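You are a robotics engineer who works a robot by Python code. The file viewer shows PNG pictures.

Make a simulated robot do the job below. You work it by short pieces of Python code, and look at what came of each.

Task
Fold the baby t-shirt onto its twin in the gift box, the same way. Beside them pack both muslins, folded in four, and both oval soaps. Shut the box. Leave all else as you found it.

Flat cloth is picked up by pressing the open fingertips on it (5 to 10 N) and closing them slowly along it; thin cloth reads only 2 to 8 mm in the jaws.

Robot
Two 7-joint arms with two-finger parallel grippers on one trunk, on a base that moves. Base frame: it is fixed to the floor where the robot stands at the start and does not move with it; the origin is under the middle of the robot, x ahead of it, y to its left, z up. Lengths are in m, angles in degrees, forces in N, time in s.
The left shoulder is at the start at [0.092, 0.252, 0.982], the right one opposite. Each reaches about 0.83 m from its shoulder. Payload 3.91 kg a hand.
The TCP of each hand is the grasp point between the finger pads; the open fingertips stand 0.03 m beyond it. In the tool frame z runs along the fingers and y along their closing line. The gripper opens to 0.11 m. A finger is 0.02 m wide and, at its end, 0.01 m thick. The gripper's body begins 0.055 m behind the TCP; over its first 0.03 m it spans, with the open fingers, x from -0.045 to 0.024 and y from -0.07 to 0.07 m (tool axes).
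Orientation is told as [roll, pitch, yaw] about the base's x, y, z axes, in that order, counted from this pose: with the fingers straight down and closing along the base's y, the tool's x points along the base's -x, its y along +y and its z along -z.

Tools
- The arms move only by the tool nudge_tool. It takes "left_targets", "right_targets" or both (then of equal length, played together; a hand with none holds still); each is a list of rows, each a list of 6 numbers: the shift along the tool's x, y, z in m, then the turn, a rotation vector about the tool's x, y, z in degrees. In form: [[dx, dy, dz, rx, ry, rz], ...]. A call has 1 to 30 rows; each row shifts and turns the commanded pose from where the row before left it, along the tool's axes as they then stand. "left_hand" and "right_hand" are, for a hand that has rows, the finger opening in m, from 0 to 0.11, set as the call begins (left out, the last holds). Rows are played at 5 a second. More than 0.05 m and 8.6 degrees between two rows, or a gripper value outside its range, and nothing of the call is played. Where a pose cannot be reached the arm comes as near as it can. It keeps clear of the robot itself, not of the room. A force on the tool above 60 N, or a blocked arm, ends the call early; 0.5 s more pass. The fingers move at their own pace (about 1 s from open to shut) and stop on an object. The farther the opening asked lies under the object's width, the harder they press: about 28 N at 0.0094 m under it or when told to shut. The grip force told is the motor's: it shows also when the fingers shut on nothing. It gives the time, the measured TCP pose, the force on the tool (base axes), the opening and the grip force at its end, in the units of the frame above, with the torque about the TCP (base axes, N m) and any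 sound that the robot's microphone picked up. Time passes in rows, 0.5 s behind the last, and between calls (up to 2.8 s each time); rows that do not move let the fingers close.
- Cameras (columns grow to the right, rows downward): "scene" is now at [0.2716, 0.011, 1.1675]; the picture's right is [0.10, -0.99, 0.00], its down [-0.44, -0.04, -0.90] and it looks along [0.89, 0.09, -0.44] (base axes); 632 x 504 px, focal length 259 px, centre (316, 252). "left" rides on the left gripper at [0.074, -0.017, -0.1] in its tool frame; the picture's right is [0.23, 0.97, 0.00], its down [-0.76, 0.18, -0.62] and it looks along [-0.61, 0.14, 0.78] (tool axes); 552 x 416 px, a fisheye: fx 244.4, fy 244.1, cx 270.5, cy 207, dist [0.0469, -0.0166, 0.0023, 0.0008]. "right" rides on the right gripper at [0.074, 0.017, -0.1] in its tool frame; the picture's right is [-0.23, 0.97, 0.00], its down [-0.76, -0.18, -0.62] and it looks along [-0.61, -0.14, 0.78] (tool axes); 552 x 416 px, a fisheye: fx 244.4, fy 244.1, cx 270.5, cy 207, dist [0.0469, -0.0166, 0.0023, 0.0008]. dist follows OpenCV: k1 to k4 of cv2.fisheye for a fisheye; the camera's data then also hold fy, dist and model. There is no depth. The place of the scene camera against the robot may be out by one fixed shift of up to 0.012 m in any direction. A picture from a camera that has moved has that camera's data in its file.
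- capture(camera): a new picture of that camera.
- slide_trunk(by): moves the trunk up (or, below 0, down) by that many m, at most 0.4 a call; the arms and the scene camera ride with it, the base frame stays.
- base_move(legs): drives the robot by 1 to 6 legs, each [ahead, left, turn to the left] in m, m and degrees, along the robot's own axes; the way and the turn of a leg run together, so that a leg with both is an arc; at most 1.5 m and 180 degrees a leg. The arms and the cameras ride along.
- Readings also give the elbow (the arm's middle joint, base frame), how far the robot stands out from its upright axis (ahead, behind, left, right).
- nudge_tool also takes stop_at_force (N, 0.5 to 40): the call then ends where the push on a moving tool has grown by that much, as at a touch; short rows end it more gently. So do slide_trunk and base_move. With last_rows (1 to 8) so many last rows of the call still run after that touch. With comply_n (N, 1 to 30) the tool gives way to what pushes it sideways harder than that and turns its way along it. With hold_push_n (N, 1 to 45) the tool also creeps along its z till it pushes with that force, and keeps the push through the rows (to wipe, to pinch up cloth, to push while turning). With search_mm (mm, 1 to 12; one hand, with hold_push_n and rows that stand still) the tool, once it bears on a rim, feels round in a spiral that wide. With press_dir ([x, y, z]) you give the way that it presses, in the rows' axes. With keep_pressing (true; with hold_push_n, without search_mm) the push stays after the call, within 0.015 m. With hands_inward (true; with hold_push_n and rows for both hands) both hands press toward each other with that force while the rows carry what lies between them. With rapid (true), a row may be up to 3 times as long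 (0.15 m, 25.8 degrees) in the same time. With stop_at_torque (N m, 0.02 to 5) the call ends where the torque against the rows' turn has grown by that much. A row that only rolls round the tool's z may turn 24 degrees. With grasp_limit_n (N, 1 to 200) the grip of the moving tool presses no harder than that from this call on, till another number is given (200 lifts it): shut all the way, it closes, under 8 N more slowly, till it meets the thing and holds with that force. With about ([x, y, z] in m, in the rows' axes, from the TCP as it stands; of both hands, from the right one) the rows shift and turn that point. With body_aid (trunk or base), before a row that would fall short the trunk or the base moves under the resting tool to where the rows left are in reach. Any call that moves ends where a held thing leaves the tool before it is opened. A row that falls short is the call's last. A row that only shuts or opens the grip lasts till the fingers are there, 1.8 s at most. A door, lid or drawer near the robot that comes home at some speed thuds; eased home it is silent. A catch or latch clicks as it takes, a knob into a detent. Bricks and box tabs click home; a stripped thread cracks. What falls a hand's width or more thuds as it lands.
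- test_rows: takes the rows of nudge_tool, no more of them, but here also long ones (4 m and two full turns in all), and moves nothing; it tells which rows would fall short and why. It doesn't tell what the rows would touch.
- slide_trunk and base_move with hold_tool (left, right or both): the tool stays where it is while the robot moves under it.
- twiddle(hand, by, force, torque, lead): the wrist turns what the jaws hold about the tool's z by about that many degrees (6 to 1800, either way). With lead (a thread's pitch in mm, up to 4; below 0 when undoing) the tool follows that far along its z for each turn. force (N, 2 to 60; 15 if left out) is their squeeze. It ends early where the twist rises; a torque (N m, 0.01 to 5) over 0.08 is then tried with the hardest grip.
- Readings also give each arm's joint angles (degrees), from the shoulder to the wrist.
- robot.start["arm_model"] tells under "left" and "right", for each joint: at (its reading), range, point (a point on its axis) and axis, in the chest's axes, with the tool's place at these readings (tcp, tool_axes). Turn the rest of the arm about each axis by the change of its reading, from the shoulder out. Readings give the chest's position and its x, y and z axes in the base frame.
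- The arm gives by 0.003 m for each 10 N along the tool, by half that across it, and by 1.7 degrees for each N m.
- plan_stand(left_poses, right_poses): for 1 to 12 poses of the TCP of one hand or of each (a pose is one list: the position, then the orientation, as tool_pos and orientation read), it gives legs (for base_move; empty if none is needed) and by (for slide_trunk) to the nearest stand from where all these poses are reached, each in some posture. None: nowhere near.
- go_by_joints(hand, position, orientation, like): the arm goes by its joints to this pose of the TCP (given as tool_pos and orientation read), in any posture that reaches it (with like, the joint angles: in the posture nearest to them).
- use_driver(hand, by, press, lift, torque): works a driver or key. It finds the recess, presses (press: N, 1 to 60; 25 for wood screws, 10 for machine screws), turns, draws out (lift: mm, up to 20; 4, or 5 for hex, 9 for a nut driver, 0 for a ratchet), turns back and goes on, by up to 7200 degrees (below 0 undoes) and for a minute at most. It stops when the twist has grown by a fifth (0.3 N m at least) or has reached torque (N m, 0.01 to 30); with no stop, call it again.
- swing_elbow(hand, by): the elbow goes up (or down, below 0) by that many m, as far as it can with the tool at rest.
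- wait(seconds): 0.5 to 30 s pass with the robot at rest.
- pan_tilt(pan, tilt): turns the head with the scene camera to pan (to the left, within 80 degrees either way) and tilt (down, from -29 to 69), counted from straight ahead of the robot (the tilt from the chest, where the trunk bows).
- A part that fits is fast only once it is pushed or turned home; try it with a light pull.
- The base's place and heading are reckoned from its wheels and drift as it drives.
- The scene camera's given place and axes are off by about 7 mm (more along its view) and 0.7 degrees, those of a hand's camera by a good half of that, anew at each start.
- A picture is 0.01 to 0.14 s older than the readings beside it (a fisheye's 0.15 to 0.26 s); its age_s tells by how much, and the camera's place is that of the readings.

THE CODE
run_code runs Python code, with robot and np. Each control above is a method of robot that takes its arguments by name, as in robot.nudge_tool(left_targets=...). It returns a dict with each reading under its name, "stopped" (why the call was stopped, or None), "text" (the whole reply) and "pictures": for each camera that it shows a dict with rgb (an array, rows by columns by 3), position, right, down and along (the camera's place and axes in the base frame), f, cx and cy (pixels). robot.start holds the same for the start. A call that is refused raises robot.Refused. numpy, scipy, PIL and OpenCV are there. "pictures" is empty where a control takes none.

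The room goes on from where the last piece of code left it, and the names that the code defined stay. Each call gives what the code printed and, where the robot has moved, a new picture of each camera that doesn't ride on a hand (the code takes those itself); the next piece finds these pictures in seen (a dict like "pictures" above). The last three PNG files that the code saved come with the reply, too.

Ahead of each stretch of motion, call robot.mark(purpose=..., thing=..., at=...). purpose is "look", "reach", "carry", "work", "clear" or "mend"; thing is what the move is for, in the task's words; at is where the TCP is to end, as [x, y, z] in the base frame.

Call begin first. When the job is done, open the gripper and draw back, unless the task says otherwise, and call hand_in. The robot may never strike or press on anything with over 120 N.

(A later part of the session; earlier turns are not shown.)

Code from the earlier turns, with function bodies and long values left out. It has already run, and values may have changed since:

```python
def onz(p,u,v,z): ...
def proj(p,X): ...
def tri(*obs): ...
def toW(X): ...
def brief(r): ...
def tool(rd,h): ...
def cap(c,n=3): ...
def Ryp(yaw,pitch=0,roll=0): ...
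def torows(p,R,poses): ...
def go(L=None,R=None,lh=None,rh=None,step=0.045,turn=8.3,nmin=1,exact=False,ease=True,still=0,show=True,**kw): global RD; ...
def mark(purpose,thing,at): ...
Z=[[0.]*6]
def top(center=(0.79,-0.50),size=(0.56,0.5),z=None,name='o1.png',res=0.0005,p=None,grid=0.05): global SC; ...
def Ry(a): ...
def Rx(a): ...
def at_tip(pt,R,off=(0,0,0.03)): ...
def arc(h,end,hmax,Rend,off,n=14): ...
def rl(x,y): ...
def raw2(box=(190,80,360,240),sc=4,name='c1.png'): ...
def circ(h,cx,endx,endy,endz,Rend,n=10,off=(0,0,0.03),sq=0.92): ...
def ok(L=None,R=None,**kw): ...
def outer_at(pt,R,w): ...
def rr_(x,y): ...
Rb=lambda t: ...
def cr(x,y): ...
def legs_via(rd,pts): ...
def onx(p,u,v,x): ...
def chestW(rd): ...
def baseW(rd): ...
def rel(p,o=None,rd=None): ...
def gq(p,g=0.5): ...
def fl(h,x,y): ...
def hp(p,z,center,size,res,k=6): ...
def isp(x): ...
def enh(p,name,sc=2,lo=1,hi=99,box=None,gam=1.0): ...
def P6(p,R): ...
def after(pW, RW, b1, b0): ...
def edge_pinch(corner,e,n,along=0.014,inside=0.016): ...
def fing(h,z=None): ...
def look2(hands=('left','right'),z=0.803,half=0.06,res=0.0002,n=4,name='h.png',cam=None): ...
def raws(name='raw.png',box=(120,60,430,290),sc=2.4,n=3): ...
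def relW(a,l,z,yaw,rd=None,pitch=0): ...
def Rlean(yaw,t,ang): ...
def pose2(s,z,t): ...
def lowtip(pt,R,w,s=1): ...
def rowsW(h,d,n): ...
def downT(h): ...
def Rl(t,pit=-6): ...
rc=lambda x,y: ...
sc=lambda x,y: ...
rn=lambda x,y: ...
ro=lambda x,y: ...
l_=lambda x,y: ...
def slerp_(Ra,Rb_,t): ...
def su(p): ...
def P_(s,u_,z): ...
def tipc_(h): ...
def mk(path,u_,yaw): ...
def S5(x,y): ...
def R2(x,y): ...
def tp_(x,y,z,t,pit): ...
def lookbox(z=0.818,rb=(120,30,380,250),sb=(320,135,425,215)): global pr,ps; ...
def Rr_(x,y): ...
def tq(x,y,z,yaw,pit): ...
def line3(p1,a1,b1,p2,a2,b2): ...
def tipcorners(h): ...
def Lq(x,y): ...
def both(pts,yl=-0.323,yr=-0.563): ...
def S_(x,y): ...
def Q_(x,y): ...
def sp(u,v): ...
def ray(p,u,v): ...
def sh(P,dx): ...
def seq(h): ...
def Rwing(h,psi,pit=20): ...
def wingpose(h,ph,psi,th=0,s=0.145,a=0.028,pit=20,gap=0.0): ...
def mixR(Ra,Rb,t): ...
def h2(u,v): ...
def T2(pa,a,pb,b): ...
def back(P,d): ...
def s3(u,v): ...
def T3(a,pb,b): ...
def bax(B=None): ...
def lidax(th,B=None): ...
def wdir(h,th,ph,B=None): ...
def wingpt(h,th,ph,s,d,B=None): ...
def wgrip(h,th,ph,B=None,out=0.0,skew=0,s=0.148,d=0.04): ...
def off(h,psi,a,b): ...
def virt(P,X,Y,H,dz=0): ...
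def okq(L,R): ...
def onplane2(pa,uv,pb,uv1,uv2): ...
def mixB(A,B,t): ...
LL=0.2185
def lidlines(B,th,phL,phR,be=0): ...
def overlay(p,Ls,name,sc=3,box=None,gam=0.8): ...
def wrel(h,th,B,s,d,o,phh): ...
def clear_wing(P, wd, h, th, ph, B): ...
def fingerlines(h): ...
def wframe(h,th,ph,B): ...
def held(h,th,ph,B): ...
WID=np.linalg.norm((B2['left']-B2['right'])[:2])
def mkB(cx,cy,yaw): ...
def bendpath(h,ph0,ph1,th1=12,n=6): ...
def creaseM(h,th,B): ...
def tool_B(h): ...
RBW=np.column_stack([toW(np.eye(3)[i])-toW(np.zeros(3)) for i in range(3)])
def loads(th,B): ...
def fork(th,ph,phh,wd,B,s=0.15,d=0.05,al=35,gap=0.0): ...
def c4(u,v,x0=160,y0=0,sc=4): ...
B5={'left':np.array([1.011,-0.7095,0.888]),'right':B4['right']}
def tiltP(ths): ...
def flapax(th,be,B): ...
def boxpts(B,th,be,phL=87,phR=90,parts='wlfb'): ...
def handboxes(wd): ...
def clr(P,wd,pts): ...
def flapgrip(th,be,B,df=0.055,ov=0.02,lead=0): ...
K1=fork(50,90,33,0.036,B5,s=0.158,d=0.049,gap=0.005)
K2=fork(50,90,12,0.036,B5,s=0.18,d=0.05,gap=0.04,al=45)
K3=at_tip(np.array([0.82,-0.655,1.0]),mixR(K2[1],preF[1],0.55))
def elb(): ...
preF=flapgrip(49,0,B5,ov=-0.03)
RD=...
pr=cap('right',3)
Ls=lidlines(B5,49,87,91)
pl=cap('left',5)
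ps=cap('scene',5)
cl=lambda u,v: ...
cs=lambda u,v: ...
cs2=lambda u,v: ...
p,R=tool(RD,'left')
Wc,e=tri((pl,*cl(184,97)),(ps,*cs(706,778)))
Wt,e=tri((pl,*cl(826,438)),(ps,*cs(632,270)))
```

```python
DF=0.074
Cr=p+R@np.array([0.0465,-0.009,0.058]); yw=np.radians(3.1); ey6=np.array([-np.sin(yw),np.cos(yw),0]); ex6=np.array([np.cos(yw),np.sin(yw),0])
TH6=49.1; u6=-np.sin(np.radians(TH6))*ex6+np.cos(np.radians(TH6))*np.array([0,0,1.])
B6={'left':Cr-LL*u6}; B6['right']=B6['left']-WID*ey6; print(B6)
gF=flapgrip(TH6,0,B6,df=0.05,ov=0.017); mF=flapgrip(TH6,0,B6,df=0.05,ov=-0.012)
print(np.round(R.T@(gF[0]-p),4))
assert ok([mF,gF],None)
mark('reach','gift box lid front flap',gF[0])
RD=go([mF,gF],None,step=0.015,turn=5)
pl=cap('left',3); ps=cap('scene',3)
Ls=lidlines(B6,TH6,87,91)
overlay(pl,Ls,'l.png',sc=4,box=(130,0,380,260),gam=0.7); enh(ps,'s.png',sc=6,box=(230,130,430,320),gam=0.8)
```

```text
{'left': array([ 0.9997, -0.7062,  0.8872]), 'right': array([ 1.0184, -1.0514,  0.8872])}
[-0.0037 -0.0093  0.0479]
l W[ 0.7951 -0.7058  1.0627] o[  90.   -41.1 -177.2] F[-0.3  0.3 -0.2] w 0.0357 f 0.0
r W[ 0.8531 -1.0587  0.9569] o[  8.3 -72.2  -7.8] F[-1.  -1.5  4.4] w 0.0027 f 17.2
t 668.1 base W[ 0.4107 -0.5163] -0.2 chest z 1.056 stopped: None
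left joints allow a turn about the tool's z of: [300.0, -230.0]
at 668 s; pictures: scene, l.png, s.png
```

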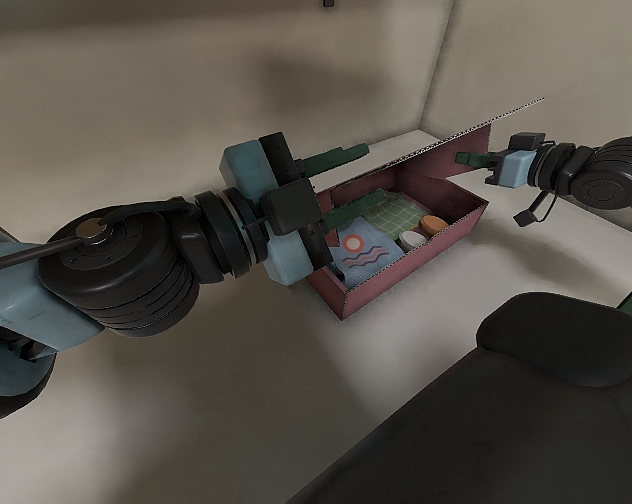

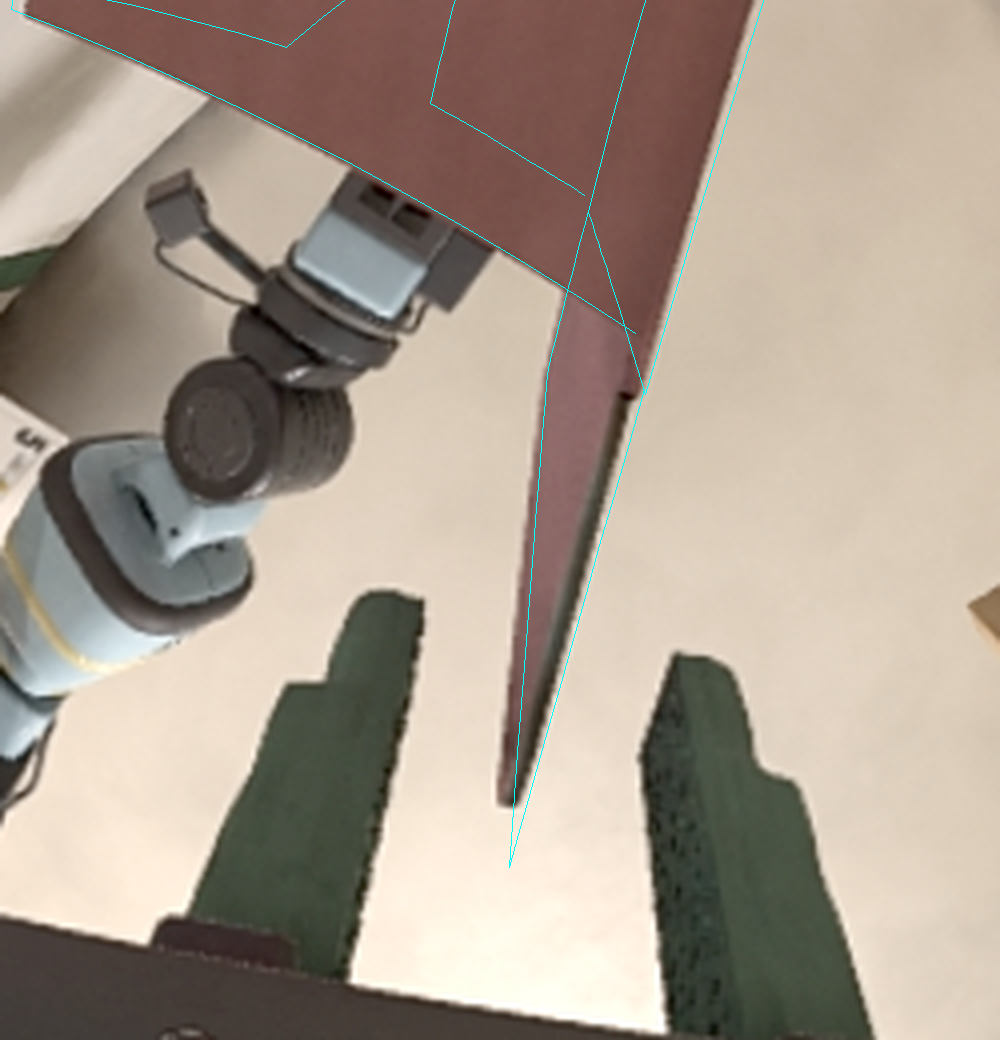

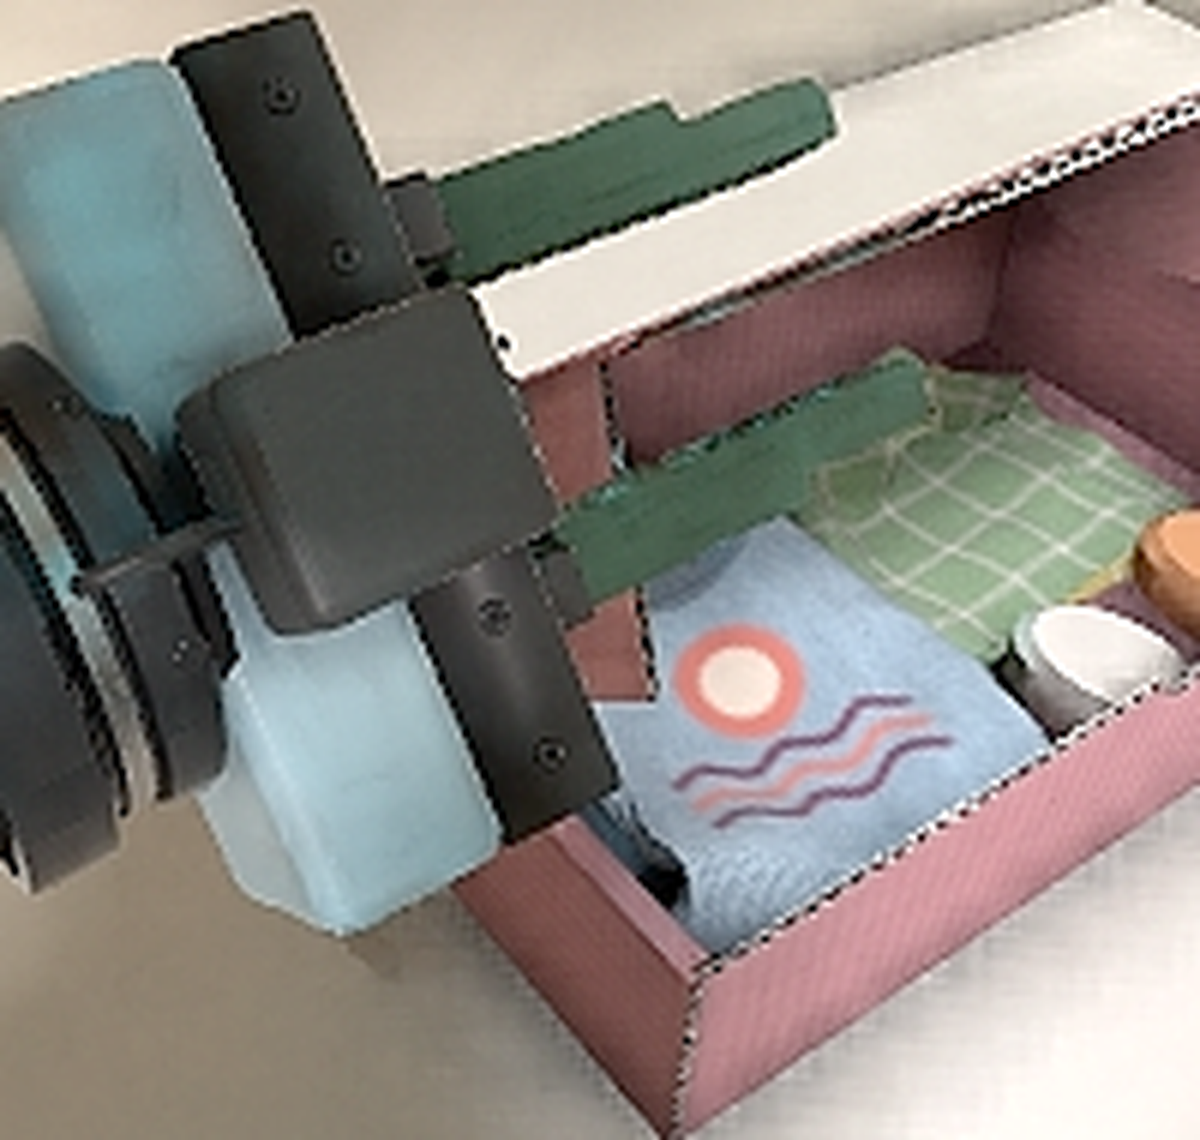

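```python
p2,R2=tool(RD,'left')
o1=np.array([0.074,-0.017,-0.1])
def tray(pic,uv,p_,R_):
    o,d=ray(pic,*uv); return R_.T@(o-p_),R_.T@d
for nm,uv in (('crease',(628,396)),('tip',(508,805)),('wingcorner',(24,12))):
    o,d=tray(pl,c4(*uv,130,0,4),p2,R2); print(nm,[np.round(o+d*(z-o[2])/d[2],4).tolist() for z in (0.008,0.012,0.016,0.02)])
# earlier tip ray, in the present tool frame
for z in (0.056,0.064,0.072):
    X=p+R@np.array([-0.0169-0.575*(z-0.06),-0.009,z]); print('old tip ray',np.round(R2.T@(X-p2),4))
for z in (0.056,0.064):
    X=p+R@np.array([0.0461-0.175*(z-0.06),-0.009,z]); print('old crease ray',np.round(R2.T@(X-p2),4))
c6=lambda u,v: c4(u,v,230,130,6)
for nm,q in (('tipA',(-0.01,0.018,0.03)),('tipB',(-0.01,-0.018,0.03)),('tipA+',(0.01,0.018,0.03)),('tipB+',(0.01,-0.018,0.03)),('crease',(0.05,0,0.013)),('edge55',(-0.005,0,0.013)),('tipcorner',(-0.024,0,0.031)),('wtop',(0.057,-0.002,0.009))):
    v=np.array(proj(ps,p2+R2@np.array(q))); print(nm,np.round((v+0.5-[230,130])*6))
```

```text
crease [[0.0509, -0.0009, 0.008], [0.05, -0.0004, 0.012], [0.0491, 0.0, 0.016], [0.0482, 0.0005, 0.02]]
tip [[-0.007, -0.0021, 0.008], [-0.0101, -0.0017, 0.012], [-0.0131, -0.0013, 0.016], [-0.0162, -0.0008, 0.02]]
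wingcorner [[0.0834, -0.0732, 0.008], [0.0837, -0.0755, 0.012], [0.084, -0.0777, 0.016], [0.0843, -0.0799, 0.02]]
old tip ray [-0.0102  0.0014  0.0084]
old tip ray [-0.0149  0.0013  0.0164]
old tip ray [-0.0196  0.0012  0.0243]
old crease ray [0.0512 0.0014 0.0092]
old crease ray [0.0497 0.0013 0.0172]
tipA [856. 121.]
tipB [931. 336.]
tipA+ [783. 161.]
tipB+ [855. 360.]
crease [629. 343.]
edge55 [797. 271.]
tipcorner [958. 203.]
wtop [599. 367.]
at 668 s; pictures: none, as the robot has not moved
```

```python
RD=robot.nudge_tool(left_targets=[[0,-0.0005,0.0022,0,0,0]]+Z*2,left_hand=0.0,grasp_limit_n=200)
brief(RD); loads(TH6,B6)
# right hand's way out from under the flap
pts=boxpts(B6,TH6,0)
pR,RR=tool(RD,'right')
q1=(pR-0.035*RR[:,2],RR); q2=(pR-0.075*RR[:,2]-0.012*ey6,RR)
obs=at_tip(np.array([0.80,-1.15,0.985]),Rwing('right',45,35))
q3=at_tip(np.array([0.79,-1.125,0.97]),mixR(RR,obs[1],0.4))
allK=[(pR,RR),q1,q2,q3,obs]
for a,b in zip(allK[:-1],allK[1:]):
    for t in (0.5,1):
        P=(a[0]*(1-t)+b[0]*t,mixR(a[1],b[1],t)); print(np.round(P[0]-0.19*P[1][:,2],3),clr(P,0.016,pts))
print(okq(None,allK[1:]))
```

```text
l W[ 0.7958 -0.7079  1.0621] o[  90.1  -40.8 -177.1] F[ 0.1  0.6 -0.1] w 0.0019 f 28.5
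r W[ 0.8531 -1.0588  0.9566] o[  8.3 -72.3  -7.8] F[-1.6 -1.7  4.2] w 0.0027 f 17.7
t 669.4 base W[ 0.4107 -0.5163] -0.2 chest z 1.056 stopped: None
left joints allow a turn about the tool's z of: [300.0, -230.0]
left crease 0.07 hinge -0.05 about n 0.13 F [ 0.1  0.6 -0.1] M [-0.04 -0.05  0.07]
right crease 0.08 hinge 0.34 about n -0.21 F [-1.6 -1.7  4.2] M [-0.03 -0.24 -0.06]
hinge total 0.29
[ 0.655 -1.062  1.019] {'f+': '0.009 wingr z0.944', 'f-': '0.005 wingr z0.943', 'palm': '0.046 flap z0.948', 'cam': '0.071 walls z0.877'}
[ 0.639 -1.062  1.024] {'f+': '0.009 wingr z0.949', 'f-': '0.005 wingr z0.948', 'palm': '0.053 flap z0.953', 'cam': '0.088 walls z0.882'}
[ 0.62  -1.069  1.03 ] {'f+': '0.006 wingr z0.955', 'f-': '0.012 wingr z0.954', 'palm': '0.062 flap z0.959', 'cam': '0.108 walls z0.888'}
[ 0.601 -1.075  1.036] {'f+': '0.023 wingr z0.961', 'f-': '0.028 wingr z0.960', 'palm': '0.075 flap z0.965', 'cam': '0.128 walls z0.894'}
[ 0.595 -1.137  1.037] {'f+': '0.040 wingr z0.958', 'f-': '0.053 wingr z0.962', 'palm': '0.094 flap z0.960', 'cam': '0.143 walls z0.891'}
[ 0.595 -1.196  1.043] {'f+': '0.066 wingr z0.955', 'f-': '0.078 wingr z0.964', 'palm': '0.120 flap z0.951', 'cam': '0.169 walls z0.893'}
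[ 0.63  -1.245  1.073] {'f+': '0.077 wingr z0.961', 'f-': '0.083 wingr z0.976', 'palm': '0.122 flap z0.957', 'cam': '0.193 walls z0.923'}
[ 0.673 -1.277  1.111] {'f+': '0.093 wingr z0.968', 'f-': '0.090 wingr z0.986', 'palm': '0.122 flap z0.975', 'cam': '0.202 flap z0.968'}
ok
at 669 s; pictures: scene
```

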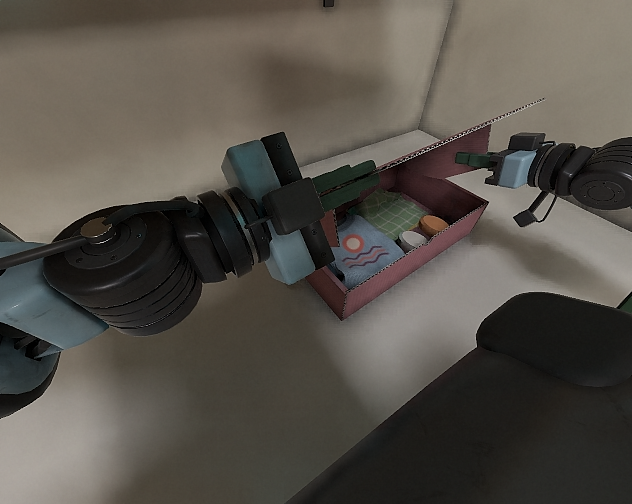

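```python
pl=cap('left',3)
enh(pl,'l.png',sc=5,box=(0,30,230,260),gam=0.8)
```

```text
at 669 s; pictures: l.png
```

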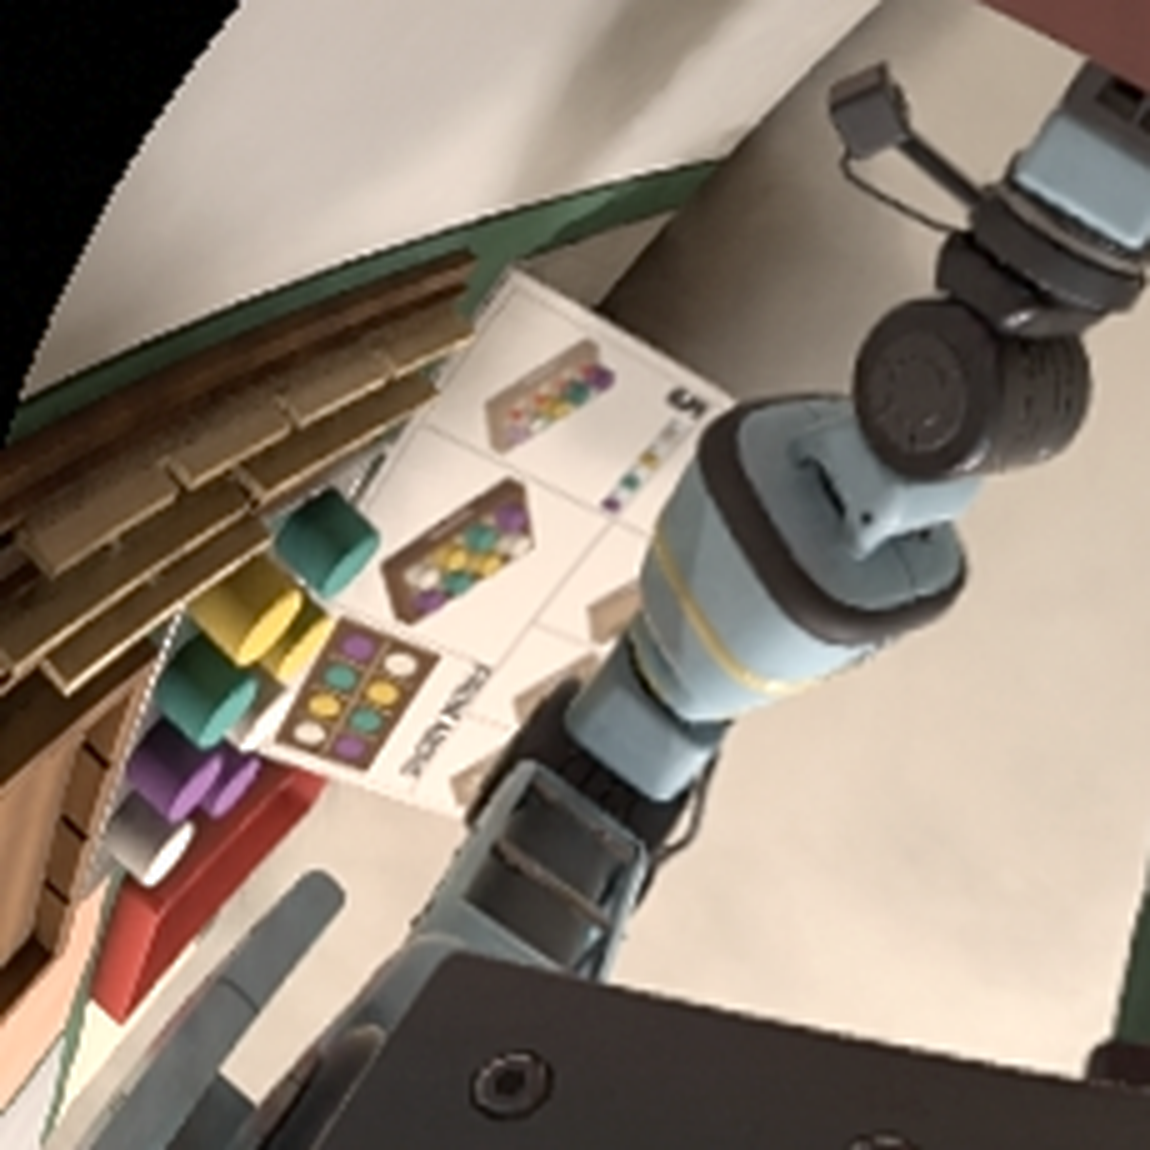

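```python
c5=lambda u,v: c4(u,v,0,30,5)
for z in (0.80,0.78,0.76):
    b=onz(pl,*c5(513,263),z); print(z,np.round(b,3),np.round(onz(pl,*c5(250,748),z),3),'edge',np.round(onx(pl,*c5(735,397),b[0]),3),np.round(onx(pl,*c5(620,325),b[0]),3))
print(np.round(onz(pl,*c5(730,158),0.803),3))
```

```text
0.8 [ 0.49  -1.197  0.8  ] [-0.015 -1.254  0.8  ] edge [ 0.49  -1.273  0.933] [ 0.49  -1.234  0.861]
0.78 [ 0.456 -1.255  0.78 ] [-0.099 -1.318  0.78 ] edge [ 0.456 -1.338  0.926] [ 0.456 -1.296  0.847]
0.76 [ 0.421 -1.313  0.76 ] [-0.183 -1.381  0.76 ] edge [ 0.421 -1.404  0.919] [ 0.421 -1.358  0.832]
[ 0.538 -1.4    0.803]
at 669 s; pictures: none, as the robot has not moved
```

```python
obs=at_tip(np.array([0.86,-1.13,1.0]),Ryp(60,-35))
q1=(pR-0.03*RR[:,2],RR); q2=(pR-0.062*RR[:,2]-0.006*ey6,RR)
q3=at_tip(np.array([0.812,-1.115,0.965]),mixR(RR,obs[1],0.3)); q4=at_tip(np.array([0.83,-1.135,0.985]),mixR(RR,obs[1],0.65))
allK=[(pR,RR),q1,q2,q3,q4,obs]
for a,b in zip(allK[:-1],allK[1:]):
    for t in (0.5,1):
        P=(a[0]*(1-t)+b[0]*t,mixR(a[1],b[1],t)); print(np.round(P[0]-0.19*P[1][:,2],3),clr(P,0.018,pts))
print(okq(None,allK[1:]))
```

```text
[ 0.658 -1.062  1.018] {'f+': '0.009 wingr z0.943', 'f-': '0.006 wingr z0.942', 'palm': '0.045 flap z0.947', 'cam': '0.068 walls z0.876'}
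[ 0.643 -1.062  1.023] {'f+': '0.010 wingr z0.947', 'f-': '0.006 wingr z0.946', 'palm': '0.051 flap z0.951', 'cam': '0.083 walls z0.881'}
[ 0.628 -1.065  1.028] {'f+': '0.008 wingr z0.952', 'f-': '0.009 wingr z0.951', 'palm': '0.057 flap z0.956', 'cam': '0.099 walls z0.885'}
[ 0.613 -1.069  1.032] {'f+': '0.012 wingr z0.957', 'f-': '0.016 wingr z0.956', 'palm': '0.066 flap z0.961', 'cam': '0.115 walls z0.890'}
[ 0.617 -1.12   1.05 ] {'f+': '0.020 wingr z0.956', 'f-': '0.039 wingr z0.956', 'palm': '0.067 flap z0.974', 'cam': '0.131 walls z0.905'}
[ 0.626 -1.17   1.069] {'f+': '0.042 wingr z0.955', 'f-': '0.063 wingr z0.957', 'palm': '0.078 flap z0.979', 'cam': '0.152 walls z0.917'}
[ 0.659 -1.203  1.101] {'f+': '0.049 wingr z0.966', 'f-': '0.069 wingr z0.967', 'palm': '0.074 flap z0.998', 'cam': '0.158 flap z0.945'}
[ 0.697 -1.231  1.131] {'f+': '0.058 wingr z0.976', 'f-': '0.077 wingr z0.978', 'palm': '0.071 flap z1.018', 'cam': '0.156 flap z0.975'}
[ 0.745 -1.238  1.157] {'f+': '0.054 wingr z0.985', 'f-': '0.072 wingr z0.986', 'palm': '0.061 flap z1.036', 'cam': '0.147 flap z1.003'}
[ 0.797 -1.239  1.18 ] {'f+': '0.053 wingr z0.994', 'f-': '0.068 wingr z0.994', 'palm': '0.059 flap z1.055', 'cam': '0.144 flap z1.031'}
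ok
at 669 s; pictures: scene
```

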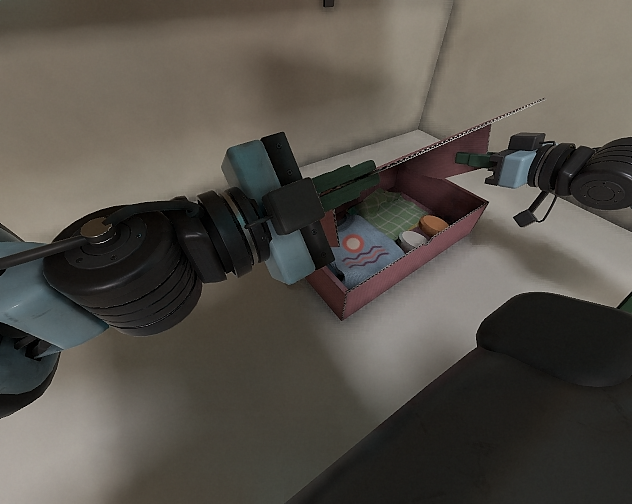

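```python
mark('clear','gift box lid right wing',obs[0])
RD=robot.nudge_tool(right_targets=Z*1,right_hand=0.022)
brief(RD)
assert ok(None,allK[1:])
RD=go(None,allK[1:],step=0.025,turn=7); elb()
loads(TH6,B6)
pl=cap('left',3); pr=cap('right',3); ps=cap('scene',3)
Ls=lidlines(B6,TH6,87,87)
overlay(ps,Ls,'s.png',sc=3,box=(190,0,600,320)); overlay(pl,Ls,'l.png',sc=2,gam=0.7); overlay(pr,Ls,'r.png',sc=2,gam=0.7)
```

```text
l W[ 0.7961 -0.708   1.0624] o[  90.2  -40.8 -177.1] F[-0.2  0.1  0.5] w 0.0019 f 28.2
r W[ 0.8535 -1.0591  0.9558] o[  8.2 -71.4  -7.7] F[-0.7  0.8  0.6] w 0.0217 f 0.1
t 671.2 base W[ 0.4107 -0.5163] -0.2 chest z 1.056 stopped: None
right joints allow a turn about the tool's z of: [160.0, -360.0]
l W[ 0.7957 -0.7078  1.0626] o[  90.2  -40.9 -177.1] F[-0.4  0.8  1.4] w 0.0019 f 28.6
r W[ 0.8512 -1.1452  1.0229] o[ -0.1 -35.4  60.1] F[0.  0.2 0.7] w 0.0217 f 0.1
t 674.9 base W[ 0.4106 -0.5162] -0.2 chest z 1.055 stopped: None
right joints allow a turn about the tool's z of: [240.0, -100.0]
elbows L [ 0.819 -0.212  1.066] R [ 0.55  -1.094  1.064] [127.2, 14.2, -90.3, 115.6, -0.8, -14.7, 45.5]
left crease 0.11 hinge 0.19 about n 0.38 F [-0.4  0.8  1.4] M [-0.19 -0.04 -0.05]
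right crease 0.10 hinge 0.18 about n 0.13 F [0.  0.2 0.7] M [-0.08  0.05  0.  ]
hinge total 0.37
at 675 s; pictures: scene, s.png, l.png, r.png
```

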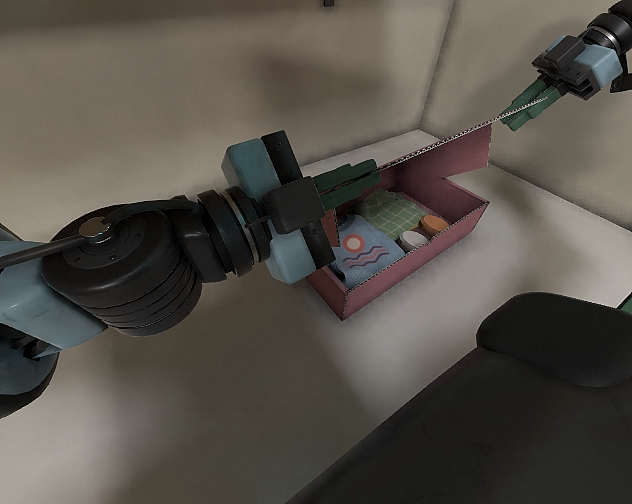

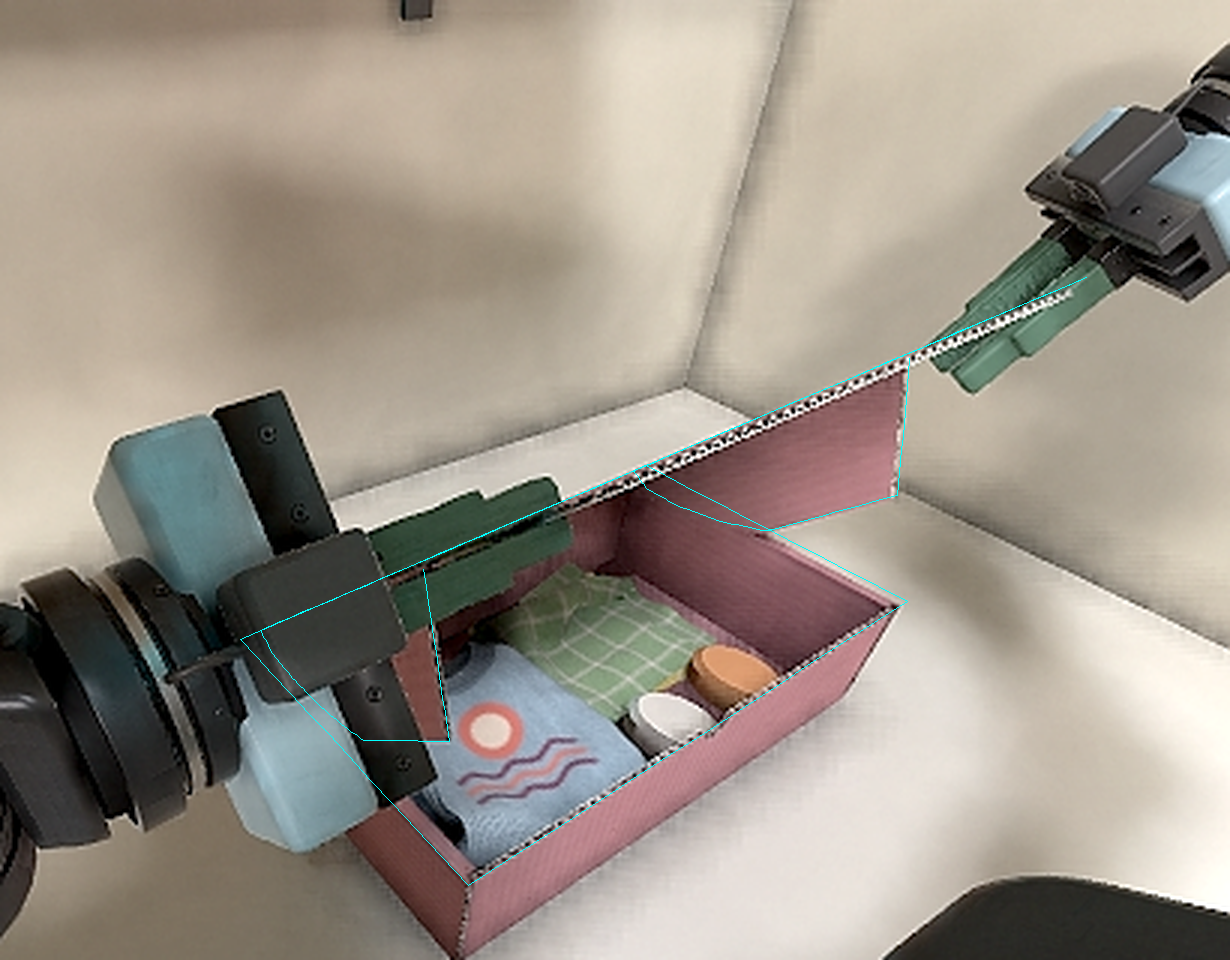

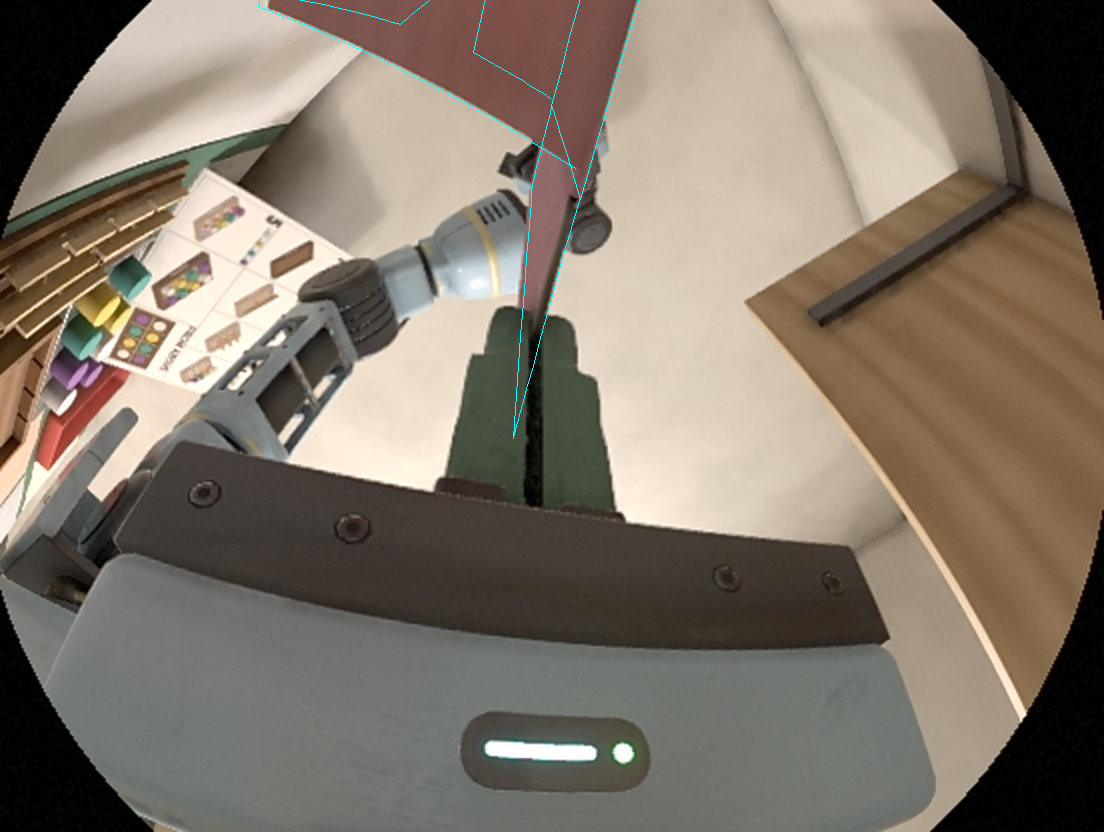

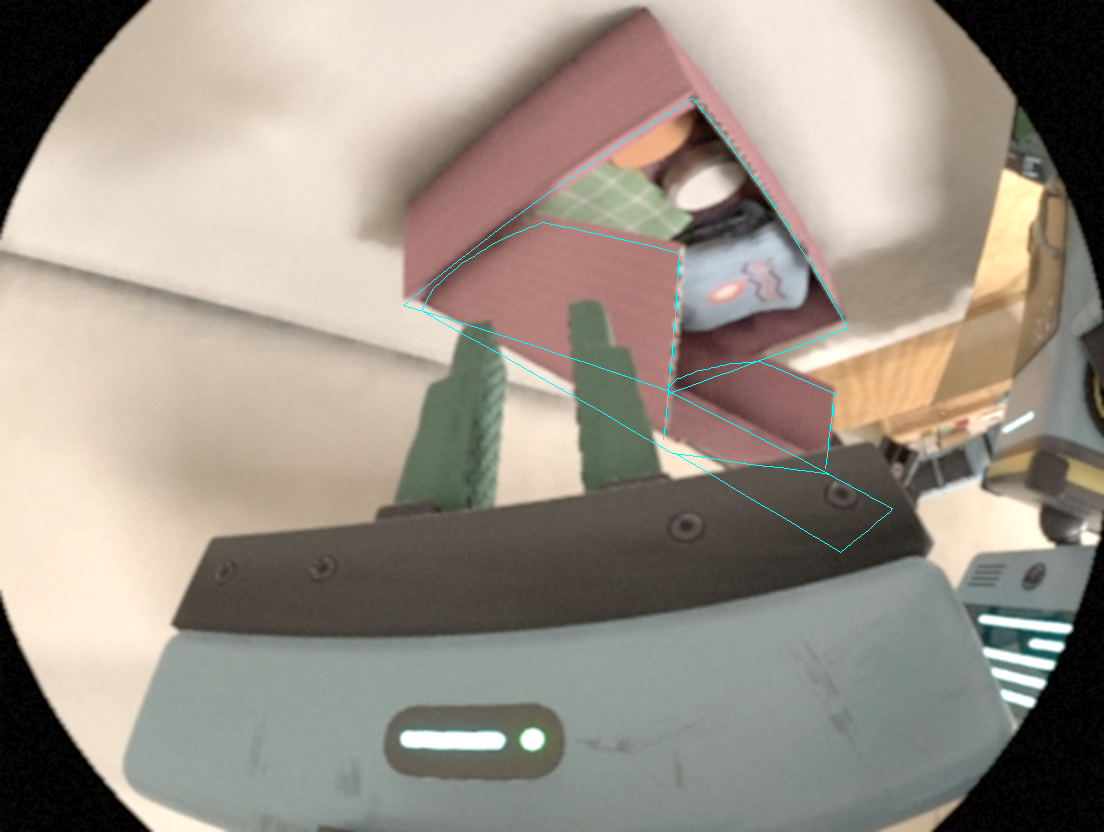

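```python
def fg(th,be,lead=0,B=None): return flapgrip(th,be,B or B6,df=0.0502,ov=0.0192,lead=lead)
print(np.round(fg(TH6,0)[0]-tool(RD,'left')[0],4))
P=[fg(TH6+(55-TH6)*b/54,b,lead=4*b/54) for b in np.arange(9,55,9)]
full=P+[fg(55+6*(b-54)/48,b,lead=5) for b in (66,78,90,102)]+[fg(72,102,lead=5)]
print(ok(full,None))
mark('work','gift box lid front flap',P[-1][0])
RD=go(P,None,step=0.012,turn=5.5); elb()
def floads(th,B):
    p,R=tool(RD,'left'); F=RBW@np.array(RD['left_wrist_force']); M=RBW@np.array(RD['left_moment']); ey=bax(B)[1]
    c=B['left']+LL*lidax(th,B)[0]
    print('M tcp %.2f flap crease %.2f hinge %.2f'%(M@ey,(M+np.cross(p-c,F))@ey,(M+np.cross(p-B['left'],F))@ey),np.round(F,1),np.round(M,2))
floads(55,B6)
def view3(Ls):
    global pl,pr,ps
    pl=cap('left',3); pr=cap('right',3); ps=cap('scene',3)
    overlay(ps,Ls,'s.png',sc=3.5,box=(220,80,560,360)); overlay(pl,Ls,'l.png',sc=3.5,box=(100,0,420,270),gam=0.7); overlay(pr,Ls,'r.png',sc=4,box=(190,0,470,250),gam=0.7)
view3(lidlines(B6,55,87,87,54))
```

```text
[ 0.0008 -0.0006  0.0005]
True
l W[ 0.7729 -0.7095  0.9954] o[  89.9   22.2 -177. ] F[-0.3  0.9  0.4] w 0.0021 f 28.2
r W[ 0.8514 -1.1449  1.0227] o[ -0.1 -35.4  60.1] F[-0.3 -0.   0.5] w 0.0217 f 0.0
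t 678.4 base W[ 0.4106 -0.5162] -0.2 chest z 1.056 stopped: None
left joints allow a turn about the tool's z of: [150.0, -300.0]
elbows L [ 0.82  -0.225  1.068] R [ 0.549 -1.093  1.065] [128.4, 11.6, -103.7, 118.4, -34.6, -23.7, 13.2]
M tcp 0.39 flap crease 0.42 hinge 0.45 [-0.3  0.9  0.4] [ 0.01  0.39 -0.03]
at 678 s; pictures: scene, s.png, l.png, r.png
```

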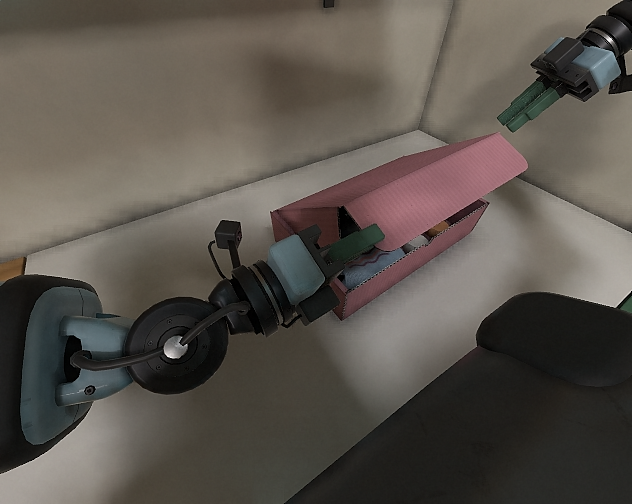

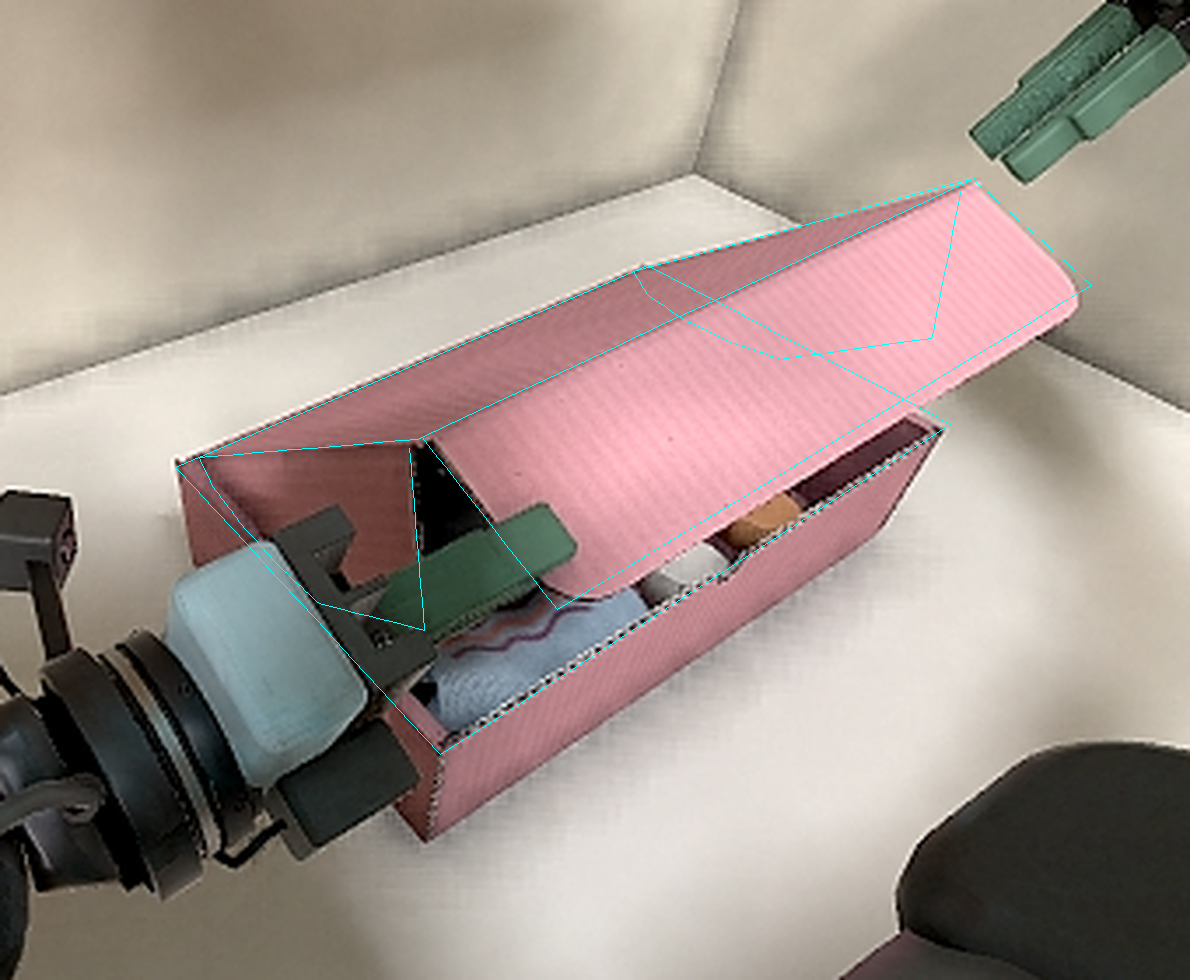

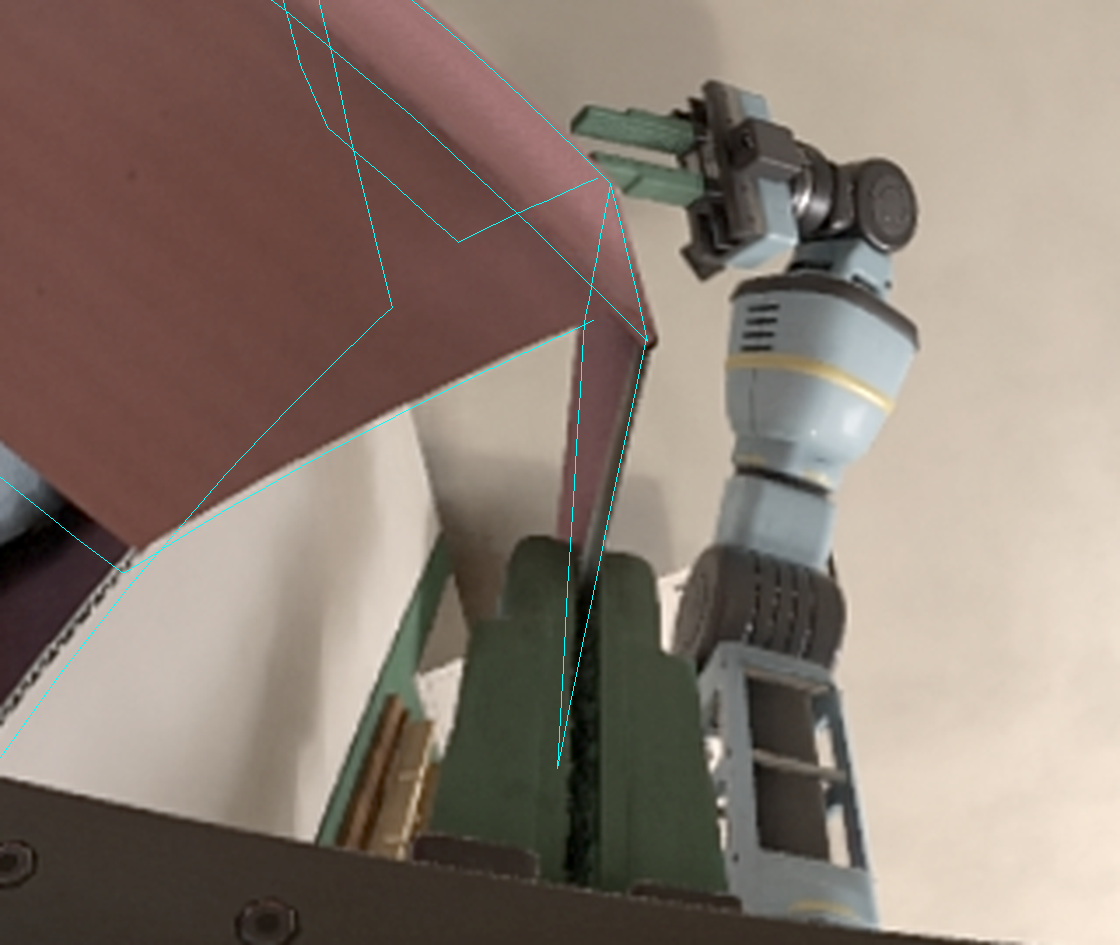

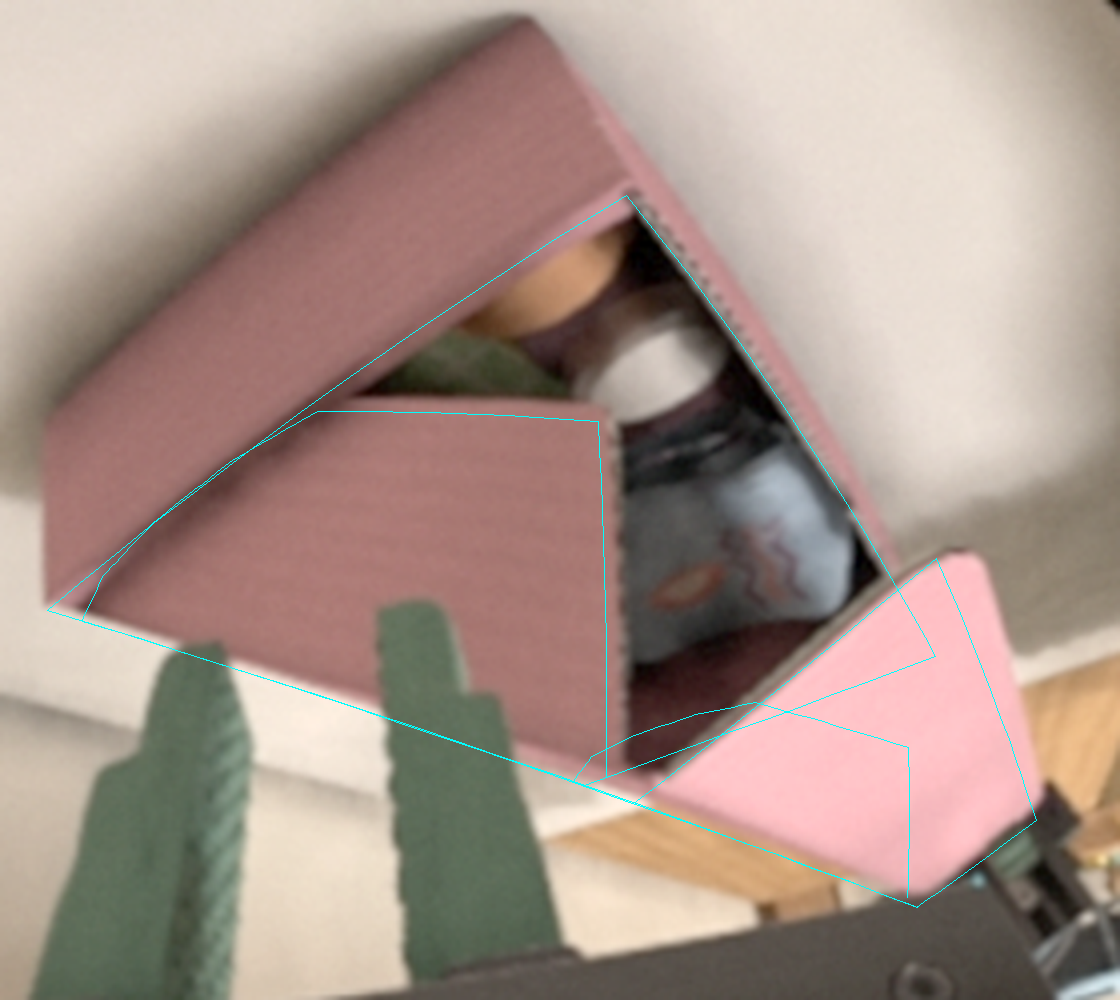

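```python
P=[fg(55+11*((b-54)/47.5)**1.3,b,lead=3.5-1.5*(b-54)/47.5) for b in (62,70,78,86,94,101.5)]
assert ok(P,None)
mark('work','gift box lid front flap',P[-1][0])
RD=go(P,None,step=0.012,turn=5); elb(); floads(66,B6)
view3(lidlines(B6,66,87,87,101.5))
```

```text
l W[ 0.7903 -0.7086  0.9274] o[  89.4   79.6 -177.4] F[-0.1 -0.2  0.3] w 0.0021 f 27.7
r W[ 0.8514 -1.1451  1.0224] o[ -0.1 -35.4  60.1] F[ 0.2 -0.   0.2] w 0.0217 f 0.0
t 681.9 base W[ 0.4106 -0.5162] -0.2 chest z 1.055 stopped: None
left joints allow a turn about the tool's z of: [100.0, -360.0]
elbows L [ 0.82  -0.256  1.084] R [ 0.55  -1.094  1.064] [132.6, 5.9, -120.0, 112.7, -58.6, -34.9, -18.3]
M tcp 0.35 flap crease 0.36 hinge 0.41 [-0.1 -0.2  0.3] [0.12 0.36 0.03]
at 682 s; pictures: scene, s.png, l.png, r.png
```

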